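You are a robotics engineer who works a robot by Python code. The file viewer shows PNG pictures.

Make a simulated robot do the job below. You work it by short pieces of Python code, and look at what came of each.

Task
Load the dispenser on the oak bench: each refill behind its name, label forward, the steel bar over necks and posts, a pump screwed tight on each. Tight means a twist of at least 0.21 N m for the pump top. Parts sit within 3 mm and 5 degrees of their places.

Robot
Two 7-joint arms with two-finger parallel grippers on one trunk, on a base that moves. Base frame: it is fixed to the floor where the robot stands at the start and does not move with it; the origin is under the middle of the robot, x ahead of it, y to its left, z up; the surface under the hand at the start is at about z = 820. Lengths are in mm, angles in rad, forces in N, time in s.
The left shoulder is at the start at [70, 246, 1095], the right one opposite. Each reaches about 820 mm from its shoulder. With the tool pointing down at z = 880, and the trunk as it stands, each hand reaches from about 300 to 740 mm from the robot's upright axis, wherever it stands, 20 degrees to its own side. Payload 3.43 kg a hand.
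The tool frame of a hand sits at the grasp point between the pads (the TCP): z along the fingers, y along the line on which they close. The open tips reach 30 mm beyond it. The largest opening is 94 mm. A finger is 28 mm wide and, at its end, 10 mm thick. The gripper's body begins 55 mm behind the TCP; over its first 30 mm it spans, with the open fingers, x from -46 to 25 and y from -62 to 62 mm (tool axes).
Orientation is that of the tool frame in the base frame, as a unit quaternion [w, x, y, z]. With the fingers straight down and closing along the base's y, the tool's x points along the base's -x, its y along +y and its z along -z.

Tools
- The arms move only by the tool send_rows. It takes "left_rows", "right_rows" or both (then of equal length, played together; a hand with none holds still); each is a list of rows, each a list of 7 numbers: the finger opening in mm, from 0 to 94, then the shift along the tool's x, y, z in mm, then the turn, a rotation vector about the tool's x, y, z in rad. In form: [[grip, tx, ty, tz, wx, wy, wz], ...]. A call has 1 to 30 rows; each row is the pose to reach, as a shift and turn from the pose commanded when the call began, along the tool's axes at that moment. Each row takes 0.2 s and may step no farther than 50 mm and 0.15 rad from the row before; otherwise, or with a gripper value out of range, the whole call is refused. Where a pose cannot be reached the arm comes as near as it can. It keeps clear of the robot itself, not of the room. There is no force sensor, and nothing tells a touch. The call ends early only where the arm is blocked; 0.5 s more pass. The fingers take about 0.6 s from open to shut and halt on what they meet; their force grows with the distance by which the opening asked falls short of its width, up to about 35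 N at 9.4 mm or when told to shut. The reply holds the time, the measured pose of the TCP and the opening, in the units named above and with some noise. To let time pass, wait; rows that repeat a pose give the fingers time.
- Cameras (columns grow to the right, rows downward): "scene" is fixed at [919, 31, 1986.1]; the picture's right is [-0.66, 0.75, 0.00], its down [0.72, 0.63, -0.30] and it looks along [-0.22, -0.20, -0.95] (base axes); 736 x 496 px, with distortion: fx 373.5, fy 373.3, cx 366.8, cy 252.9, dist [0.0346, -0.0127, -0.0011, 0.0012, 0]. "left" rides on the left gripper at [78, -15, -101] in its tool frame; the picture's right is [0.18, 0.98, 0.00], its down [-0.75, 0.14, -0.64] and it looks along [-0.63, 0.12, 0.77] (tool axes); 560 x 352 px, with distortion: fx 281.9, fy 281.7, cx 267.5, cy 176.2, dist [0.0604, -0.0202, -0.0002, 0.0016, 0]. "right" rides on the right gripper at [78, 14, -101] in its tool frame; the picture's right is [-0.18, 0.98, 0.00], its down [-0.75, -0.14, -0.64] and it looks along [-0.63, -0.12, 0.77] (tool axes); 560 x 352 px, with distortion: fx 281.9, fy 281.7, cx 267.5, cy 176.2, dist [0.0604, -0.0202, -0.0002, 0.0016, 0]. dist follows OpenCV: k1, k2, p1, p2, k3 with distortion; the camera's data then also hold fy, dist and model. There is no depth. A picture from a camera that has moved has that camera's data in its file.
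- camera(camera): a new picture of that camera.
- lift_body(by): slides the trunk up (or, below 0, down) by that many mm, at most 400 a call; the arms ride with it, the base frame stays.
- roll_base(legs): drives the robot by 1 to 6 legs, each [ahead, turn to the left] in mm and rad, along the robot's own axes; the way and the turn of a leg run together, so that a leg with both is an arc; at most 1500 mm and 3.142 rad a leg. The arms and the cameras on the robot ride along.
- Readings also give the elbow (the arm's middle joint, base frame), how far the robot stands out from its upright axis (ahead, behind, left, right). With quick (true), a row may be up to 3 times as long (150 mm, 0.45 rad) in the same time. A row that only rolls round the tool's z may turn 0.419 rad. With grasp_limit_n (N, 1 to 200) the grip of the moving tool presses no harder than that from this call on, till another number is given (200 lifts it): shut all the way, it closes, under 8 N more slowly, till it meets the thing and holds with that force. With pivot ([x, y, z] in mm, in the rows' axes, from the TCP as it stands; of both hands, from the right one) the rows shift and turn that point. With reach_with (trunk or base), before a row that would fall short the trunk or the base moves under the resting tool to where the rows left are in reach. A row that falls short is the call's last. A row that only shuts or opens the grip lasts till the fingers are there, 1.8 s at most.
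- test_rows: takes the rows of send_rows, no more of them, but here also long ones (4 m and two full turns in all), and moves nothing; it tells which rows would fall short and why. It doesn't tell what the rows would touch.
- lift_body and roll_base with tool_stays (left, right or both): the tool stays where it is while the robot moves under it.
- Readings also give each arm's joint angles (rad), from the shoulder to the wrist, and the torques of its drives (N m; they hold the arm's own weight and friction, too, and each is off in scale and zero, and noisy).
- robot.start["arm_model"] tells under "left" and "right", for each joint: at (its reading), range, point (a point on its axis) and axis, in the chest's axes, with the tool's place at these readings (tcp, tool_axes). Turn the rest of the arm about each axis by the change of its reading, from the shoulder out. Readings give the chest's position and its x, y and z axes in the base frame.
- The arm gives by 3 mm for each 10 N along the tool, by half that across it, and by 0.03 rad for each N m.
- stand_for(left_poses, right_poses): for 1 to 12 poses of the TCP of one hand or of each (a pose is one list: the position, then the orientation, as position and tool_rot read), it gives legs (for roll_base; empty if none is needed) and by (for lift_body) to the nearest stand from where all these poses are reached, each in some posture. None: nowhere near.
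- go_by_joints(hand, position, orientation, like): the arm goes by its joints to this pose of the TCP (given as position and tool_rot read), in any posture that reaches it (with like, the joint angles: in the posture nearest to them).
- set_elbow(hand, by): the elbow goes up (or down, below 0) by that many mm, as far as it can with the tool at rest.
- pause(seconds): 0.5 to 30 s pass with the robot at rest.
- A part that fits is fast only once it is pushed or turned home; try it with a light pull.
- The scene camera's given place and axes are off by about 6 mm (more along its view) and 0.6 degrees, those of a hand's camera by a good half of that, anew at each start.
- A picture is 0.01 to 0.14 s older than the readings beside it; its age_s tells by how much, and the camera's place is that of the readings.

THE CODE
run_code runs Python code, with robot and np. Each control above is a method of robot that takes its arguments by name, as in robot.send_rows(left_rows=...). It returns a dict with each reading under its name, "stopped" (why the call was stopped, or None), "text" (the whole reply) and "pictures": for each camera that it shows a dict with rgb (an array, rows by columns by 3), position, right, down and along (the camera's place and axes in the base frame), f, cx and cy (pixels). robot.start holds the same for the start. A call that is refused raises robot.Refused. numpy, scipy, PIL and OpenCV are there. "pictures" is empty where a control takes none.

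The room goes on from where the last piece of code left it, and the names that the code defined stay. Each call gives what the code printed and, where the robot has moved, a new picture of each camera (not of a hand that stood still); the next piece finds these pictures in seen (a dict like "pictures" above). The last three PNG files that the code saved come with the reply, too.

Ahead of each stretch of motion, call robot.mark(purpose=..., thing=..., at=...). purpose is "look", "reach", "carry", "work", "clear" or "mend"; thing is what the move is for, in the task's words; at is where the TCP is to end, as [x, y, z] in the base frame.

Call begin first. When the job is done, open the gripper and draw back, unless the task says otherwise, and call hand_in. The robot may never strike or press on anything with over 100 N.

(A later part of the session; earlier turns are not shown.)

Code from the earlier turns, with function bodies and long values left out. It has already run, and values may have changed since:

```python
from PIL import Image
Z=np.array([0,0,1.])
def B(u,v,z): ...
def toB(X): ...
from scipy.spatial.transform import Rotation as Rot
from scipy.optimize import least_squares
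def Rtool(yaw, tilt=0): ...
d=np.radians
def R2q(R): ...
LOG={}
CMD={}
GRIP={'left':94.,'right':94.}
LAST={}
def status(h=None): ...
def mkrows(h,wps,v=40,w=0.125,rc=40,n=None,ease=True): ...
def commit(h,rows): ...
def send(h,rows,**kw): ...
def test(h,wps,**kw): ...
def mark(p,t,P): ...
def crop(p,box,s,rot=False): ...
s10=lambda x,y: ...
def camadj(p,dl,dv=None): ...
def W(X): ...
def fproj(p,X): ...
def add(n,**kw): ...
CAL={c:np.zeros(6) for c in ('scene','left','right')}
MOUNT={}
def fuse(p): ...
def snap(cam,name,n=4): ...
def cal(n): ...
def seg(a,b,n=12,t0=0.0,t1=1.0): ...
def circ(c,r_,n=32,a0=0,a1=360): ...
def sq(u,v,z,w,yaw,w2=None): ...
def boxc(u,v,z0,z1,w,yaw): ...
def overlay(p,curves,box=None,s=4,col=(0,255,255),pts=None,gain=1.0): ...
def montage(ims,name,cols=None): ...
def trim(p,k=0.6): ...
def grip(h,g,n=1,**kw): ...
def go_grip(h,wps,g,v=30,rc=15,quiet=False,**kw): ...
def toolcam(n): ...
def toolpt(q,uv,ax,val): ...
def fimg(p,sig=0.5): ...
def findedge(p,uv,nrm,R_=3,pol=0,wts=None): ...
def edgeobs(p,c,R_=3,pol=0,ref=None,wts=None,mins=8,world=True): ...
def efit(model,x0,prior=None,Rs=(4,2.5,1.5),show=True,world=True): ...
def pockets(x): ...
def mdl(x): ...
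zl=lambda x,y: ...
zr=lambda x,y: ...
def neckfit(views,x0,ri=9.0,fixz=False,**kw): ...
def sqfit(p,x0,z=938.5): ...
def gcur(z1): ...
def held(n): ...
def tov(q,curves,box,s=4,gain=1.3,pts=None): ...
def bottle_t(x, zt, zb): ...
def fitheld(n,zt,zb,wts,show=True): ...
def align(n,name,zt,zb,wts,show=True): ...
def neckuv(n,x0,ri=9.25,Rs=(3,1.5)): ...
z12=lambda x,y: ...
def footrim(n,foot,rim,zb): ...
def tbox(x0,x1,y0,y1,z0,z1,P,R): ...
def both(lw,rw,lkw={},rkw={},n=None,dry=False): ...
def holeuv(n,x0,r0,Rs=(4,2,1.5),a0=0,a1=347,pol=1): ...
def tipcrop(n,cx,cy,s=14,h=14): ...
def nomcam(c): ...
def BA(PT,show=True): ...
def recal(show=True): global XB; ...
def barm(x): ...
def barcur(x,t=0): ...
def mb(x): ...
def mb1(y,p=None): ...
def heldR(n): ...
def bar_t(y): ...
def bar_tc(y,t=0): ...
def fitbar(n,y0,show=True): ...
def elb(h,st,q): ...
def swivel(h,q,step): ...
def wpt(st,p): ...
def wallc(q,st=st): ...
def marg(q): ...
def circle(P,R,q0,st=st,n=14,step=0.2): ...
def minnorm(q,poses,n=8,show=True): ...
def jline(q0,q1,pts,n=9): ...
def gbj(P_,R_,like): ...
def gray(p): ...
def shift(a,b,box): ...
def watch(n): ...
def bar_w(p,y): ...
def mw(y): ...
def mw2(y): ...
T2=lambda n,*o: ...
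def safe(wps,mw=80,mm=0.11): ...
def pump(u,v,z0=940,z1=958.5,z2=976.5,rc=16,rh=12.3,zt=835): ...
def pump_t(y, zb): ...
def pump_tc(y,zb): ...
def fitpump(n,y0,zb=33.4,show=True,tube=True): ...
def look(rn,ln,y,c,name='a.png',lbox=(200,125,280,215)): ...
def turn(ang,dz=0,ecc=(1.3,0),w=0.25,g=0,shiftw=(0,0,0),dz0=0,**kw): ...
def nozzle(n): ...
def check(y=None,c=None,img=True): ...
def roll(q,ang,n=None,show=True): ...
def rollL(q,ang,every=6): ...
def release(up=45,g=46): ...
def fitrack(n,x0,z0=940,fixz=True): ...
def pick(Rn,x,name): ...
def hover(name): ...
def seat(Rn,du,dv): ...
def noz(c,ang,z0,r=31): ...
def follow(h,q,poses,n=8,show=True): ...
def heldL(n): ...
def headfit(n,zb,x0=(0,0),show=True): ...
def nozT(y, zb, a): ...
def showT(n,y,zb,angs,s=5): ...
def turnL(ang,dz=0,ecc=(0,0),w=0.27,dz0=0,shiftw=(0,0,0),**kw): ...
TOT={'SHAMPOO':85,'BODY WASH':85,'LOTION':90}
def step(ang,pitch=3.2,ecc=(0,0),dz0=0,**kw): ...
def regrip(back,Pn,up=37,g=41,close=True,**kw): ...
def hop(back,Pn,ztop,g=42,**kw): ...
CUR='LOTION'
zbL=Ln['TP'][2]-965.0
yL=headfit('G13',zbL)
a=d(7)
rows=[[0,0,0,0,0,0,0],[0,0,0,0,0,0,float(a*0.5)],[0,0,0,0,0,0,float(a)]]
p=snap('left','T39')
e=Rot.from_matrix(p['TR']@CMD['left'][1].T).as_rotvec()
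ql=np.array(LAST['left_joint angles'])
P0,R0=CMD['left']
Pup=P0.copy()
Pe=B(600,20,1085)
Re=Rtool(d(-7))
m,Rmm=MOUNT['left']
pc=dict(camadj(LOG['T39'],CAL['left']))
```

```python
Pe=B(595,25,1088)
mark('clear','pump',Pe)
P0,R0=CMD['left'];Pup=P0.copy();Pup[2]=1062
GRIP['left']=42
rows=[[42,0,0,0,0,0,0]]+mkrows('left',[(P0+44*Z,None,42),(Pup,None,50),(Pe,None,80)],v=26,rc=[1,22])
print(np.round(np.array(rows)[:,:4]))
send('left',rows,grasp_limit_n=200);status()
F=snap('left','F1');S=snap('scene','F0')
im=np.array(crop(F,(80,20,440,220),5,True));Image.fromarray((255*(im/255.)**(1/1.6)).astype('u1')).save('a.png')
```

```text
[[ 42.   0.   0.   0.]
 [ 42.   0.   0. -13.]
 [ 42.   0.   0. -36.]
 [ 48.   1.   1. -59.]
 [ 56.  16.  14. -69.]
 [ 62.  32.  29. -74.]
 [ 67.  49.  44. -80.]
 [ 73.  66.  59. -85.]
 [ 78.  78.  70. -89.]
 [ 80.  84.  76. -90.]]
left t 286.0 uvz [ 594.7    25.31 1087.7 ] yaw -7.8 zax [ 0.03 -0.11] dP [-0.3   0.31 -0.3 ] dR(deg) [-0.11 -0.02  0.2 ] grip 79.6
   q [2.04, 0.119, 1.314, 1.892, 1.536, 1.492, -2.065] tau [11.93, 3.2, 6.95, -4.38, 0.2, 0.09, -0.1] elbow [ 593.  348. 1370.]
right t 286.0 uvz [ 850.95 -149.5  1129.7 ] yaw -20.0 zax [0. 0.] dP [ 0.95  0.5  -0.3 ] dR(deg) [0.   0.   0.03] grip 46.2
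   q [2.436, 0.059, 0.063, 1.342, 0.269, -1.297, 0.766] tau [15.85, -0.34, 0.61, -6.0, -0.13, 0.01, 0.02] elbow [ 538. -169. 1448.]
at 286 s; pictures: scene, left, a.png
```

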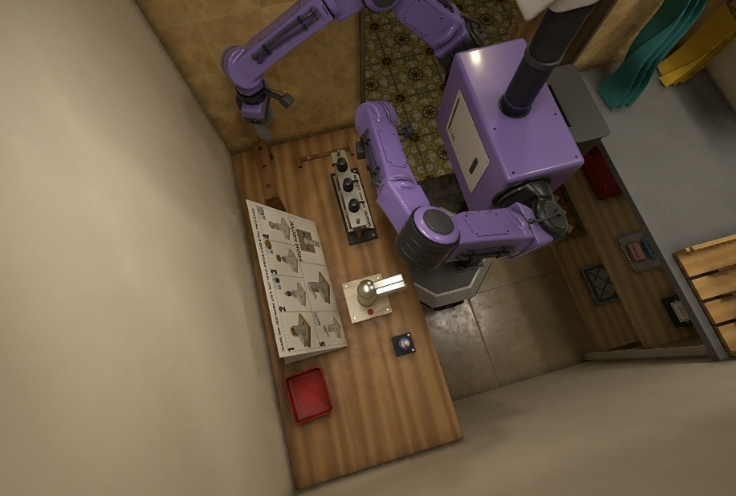

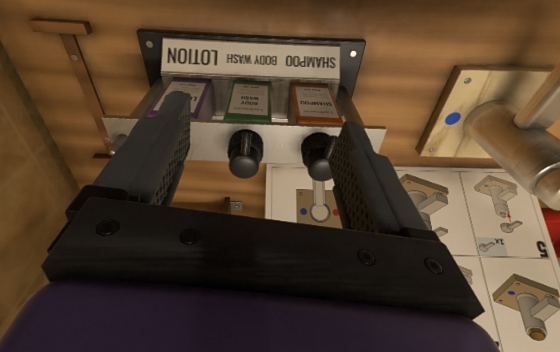

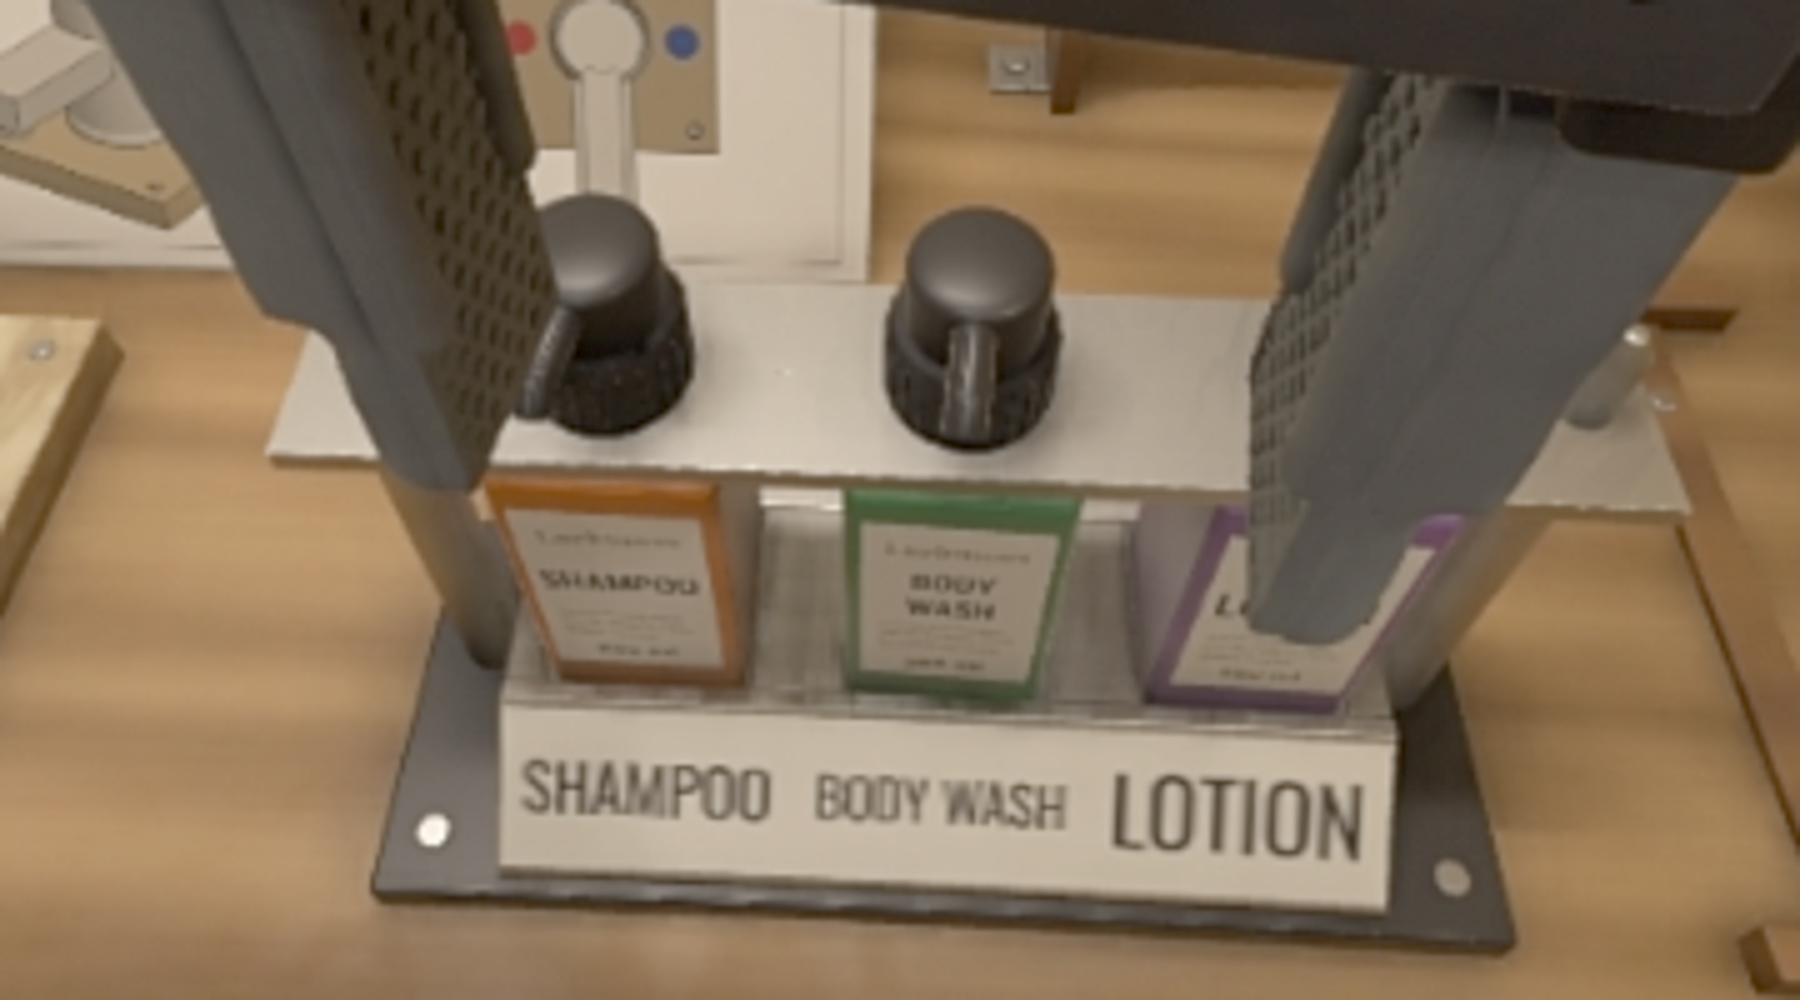

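```python
p=camadj(F,CAL['left'])
cur=[]
for c in ((665.8,79.2),(666.5,9.5),(668.6,-60.6)): cur+=pump(c[0],c[1],963.3,981.8,999.8,zt=963)[:3]
cur+=[seg((665.7,126.1,962.5),(665.7,126.1,985.4)),seg((668.1,-107.7,962.5),(668.1,-107.7,985.4))]
overlay(p,cur,(90,60,400,190),5,gain=1.6).rotate(180).save('a.png')
# heading of the refills' front faces, from the lower and upper edges of their labels
def ray2z(p,uv,z):
    f=lambda x:(fproj(p,W(np.array([[x[0],x[1],z]])))[0]-uv)
    return least_squares(f,[650,0]).x
px=lambda X,Y:np.array([440-X/5-0.5,220-Y/5-0.5])
for nm,a_,b_,z in (('tray',(502,702),(1395,735),860),('SHAMPOO',(560,678),(740,684),860),('BODY WASH',(848,688),(1032,700),860),('LOTION',(1150,700),(1335,712),860),('bar',(267,455),(1690,512),962.5)):
    A=ray2z(p,px(*a_),z);B_=ray2z(p,px(*b_),z);print(nm,np.round(A,1),np.round(B_,1),'heading %.1f'%np.degrees(np.arctan2(B_[0]-A[0],A[1]-B_[1])))
box=(225,120,475,450)
montage([crop(LOG['S0'],box,3),crop(S,box,3)],'b.png')
```

```text
tray [638.9 113.1] [642.5 -97.2] heading 1.0
SHAMPOO [645.2 100.6] [645.8  57.3] heading 0.7
BODY WASH [646.1  31.3] [645.6 -12.8] heading -0.7
LOTION [647.2 -40.9] [647.  -84.2] heading -0.2
bar [644.2 138.6] [ 646.7 -120.7] heading 0.5
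at 286 s; pictures: a.png, b.png
```

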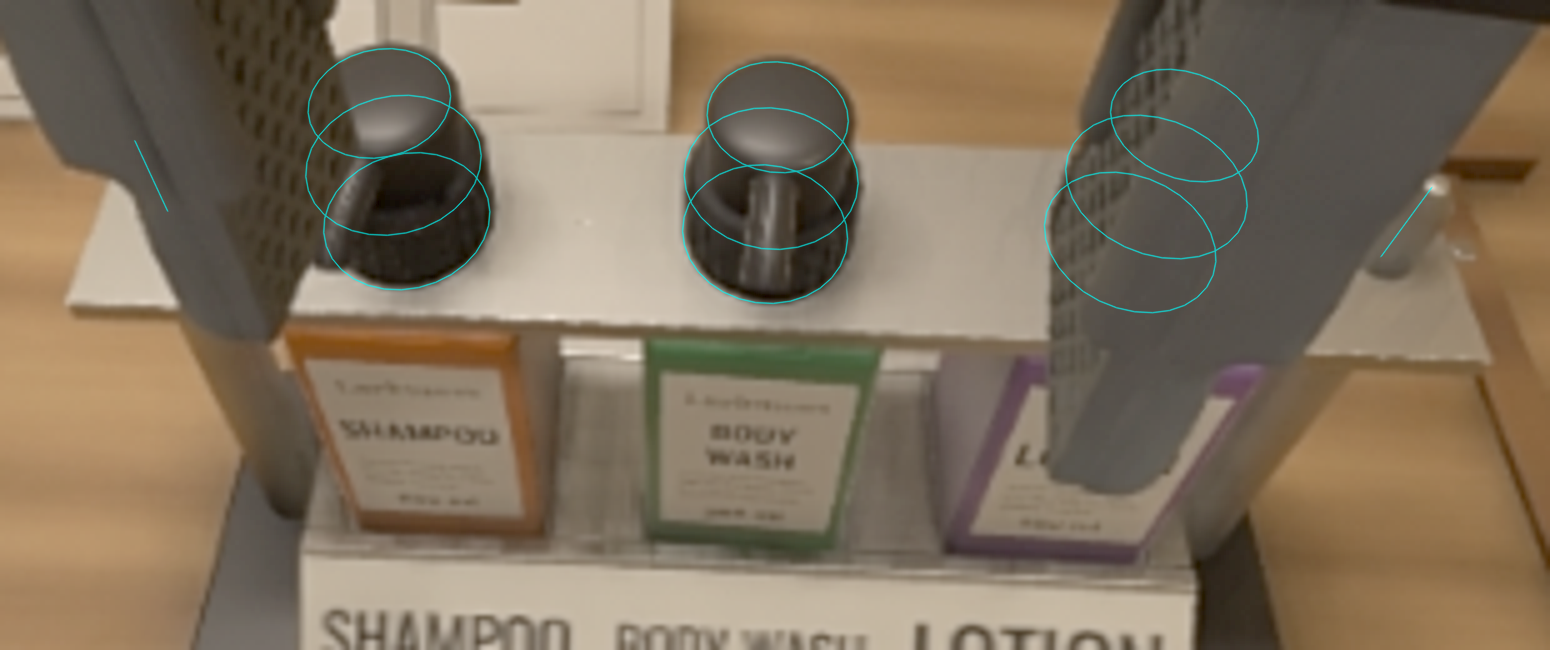

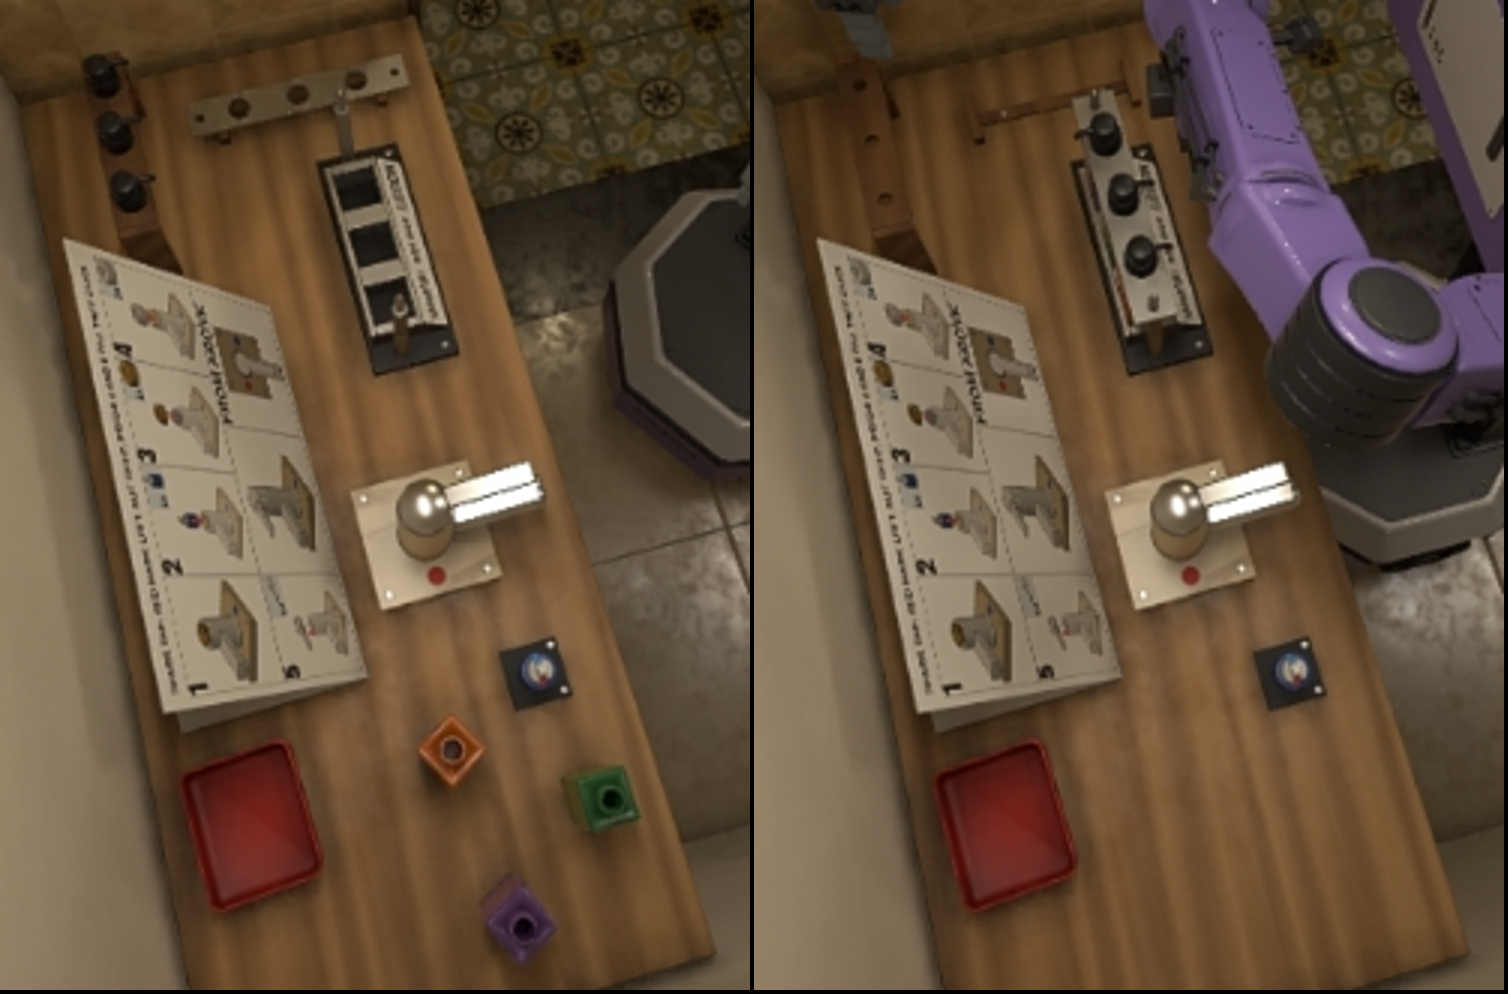

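Request:
hand_in()

```text
Handed in.
```

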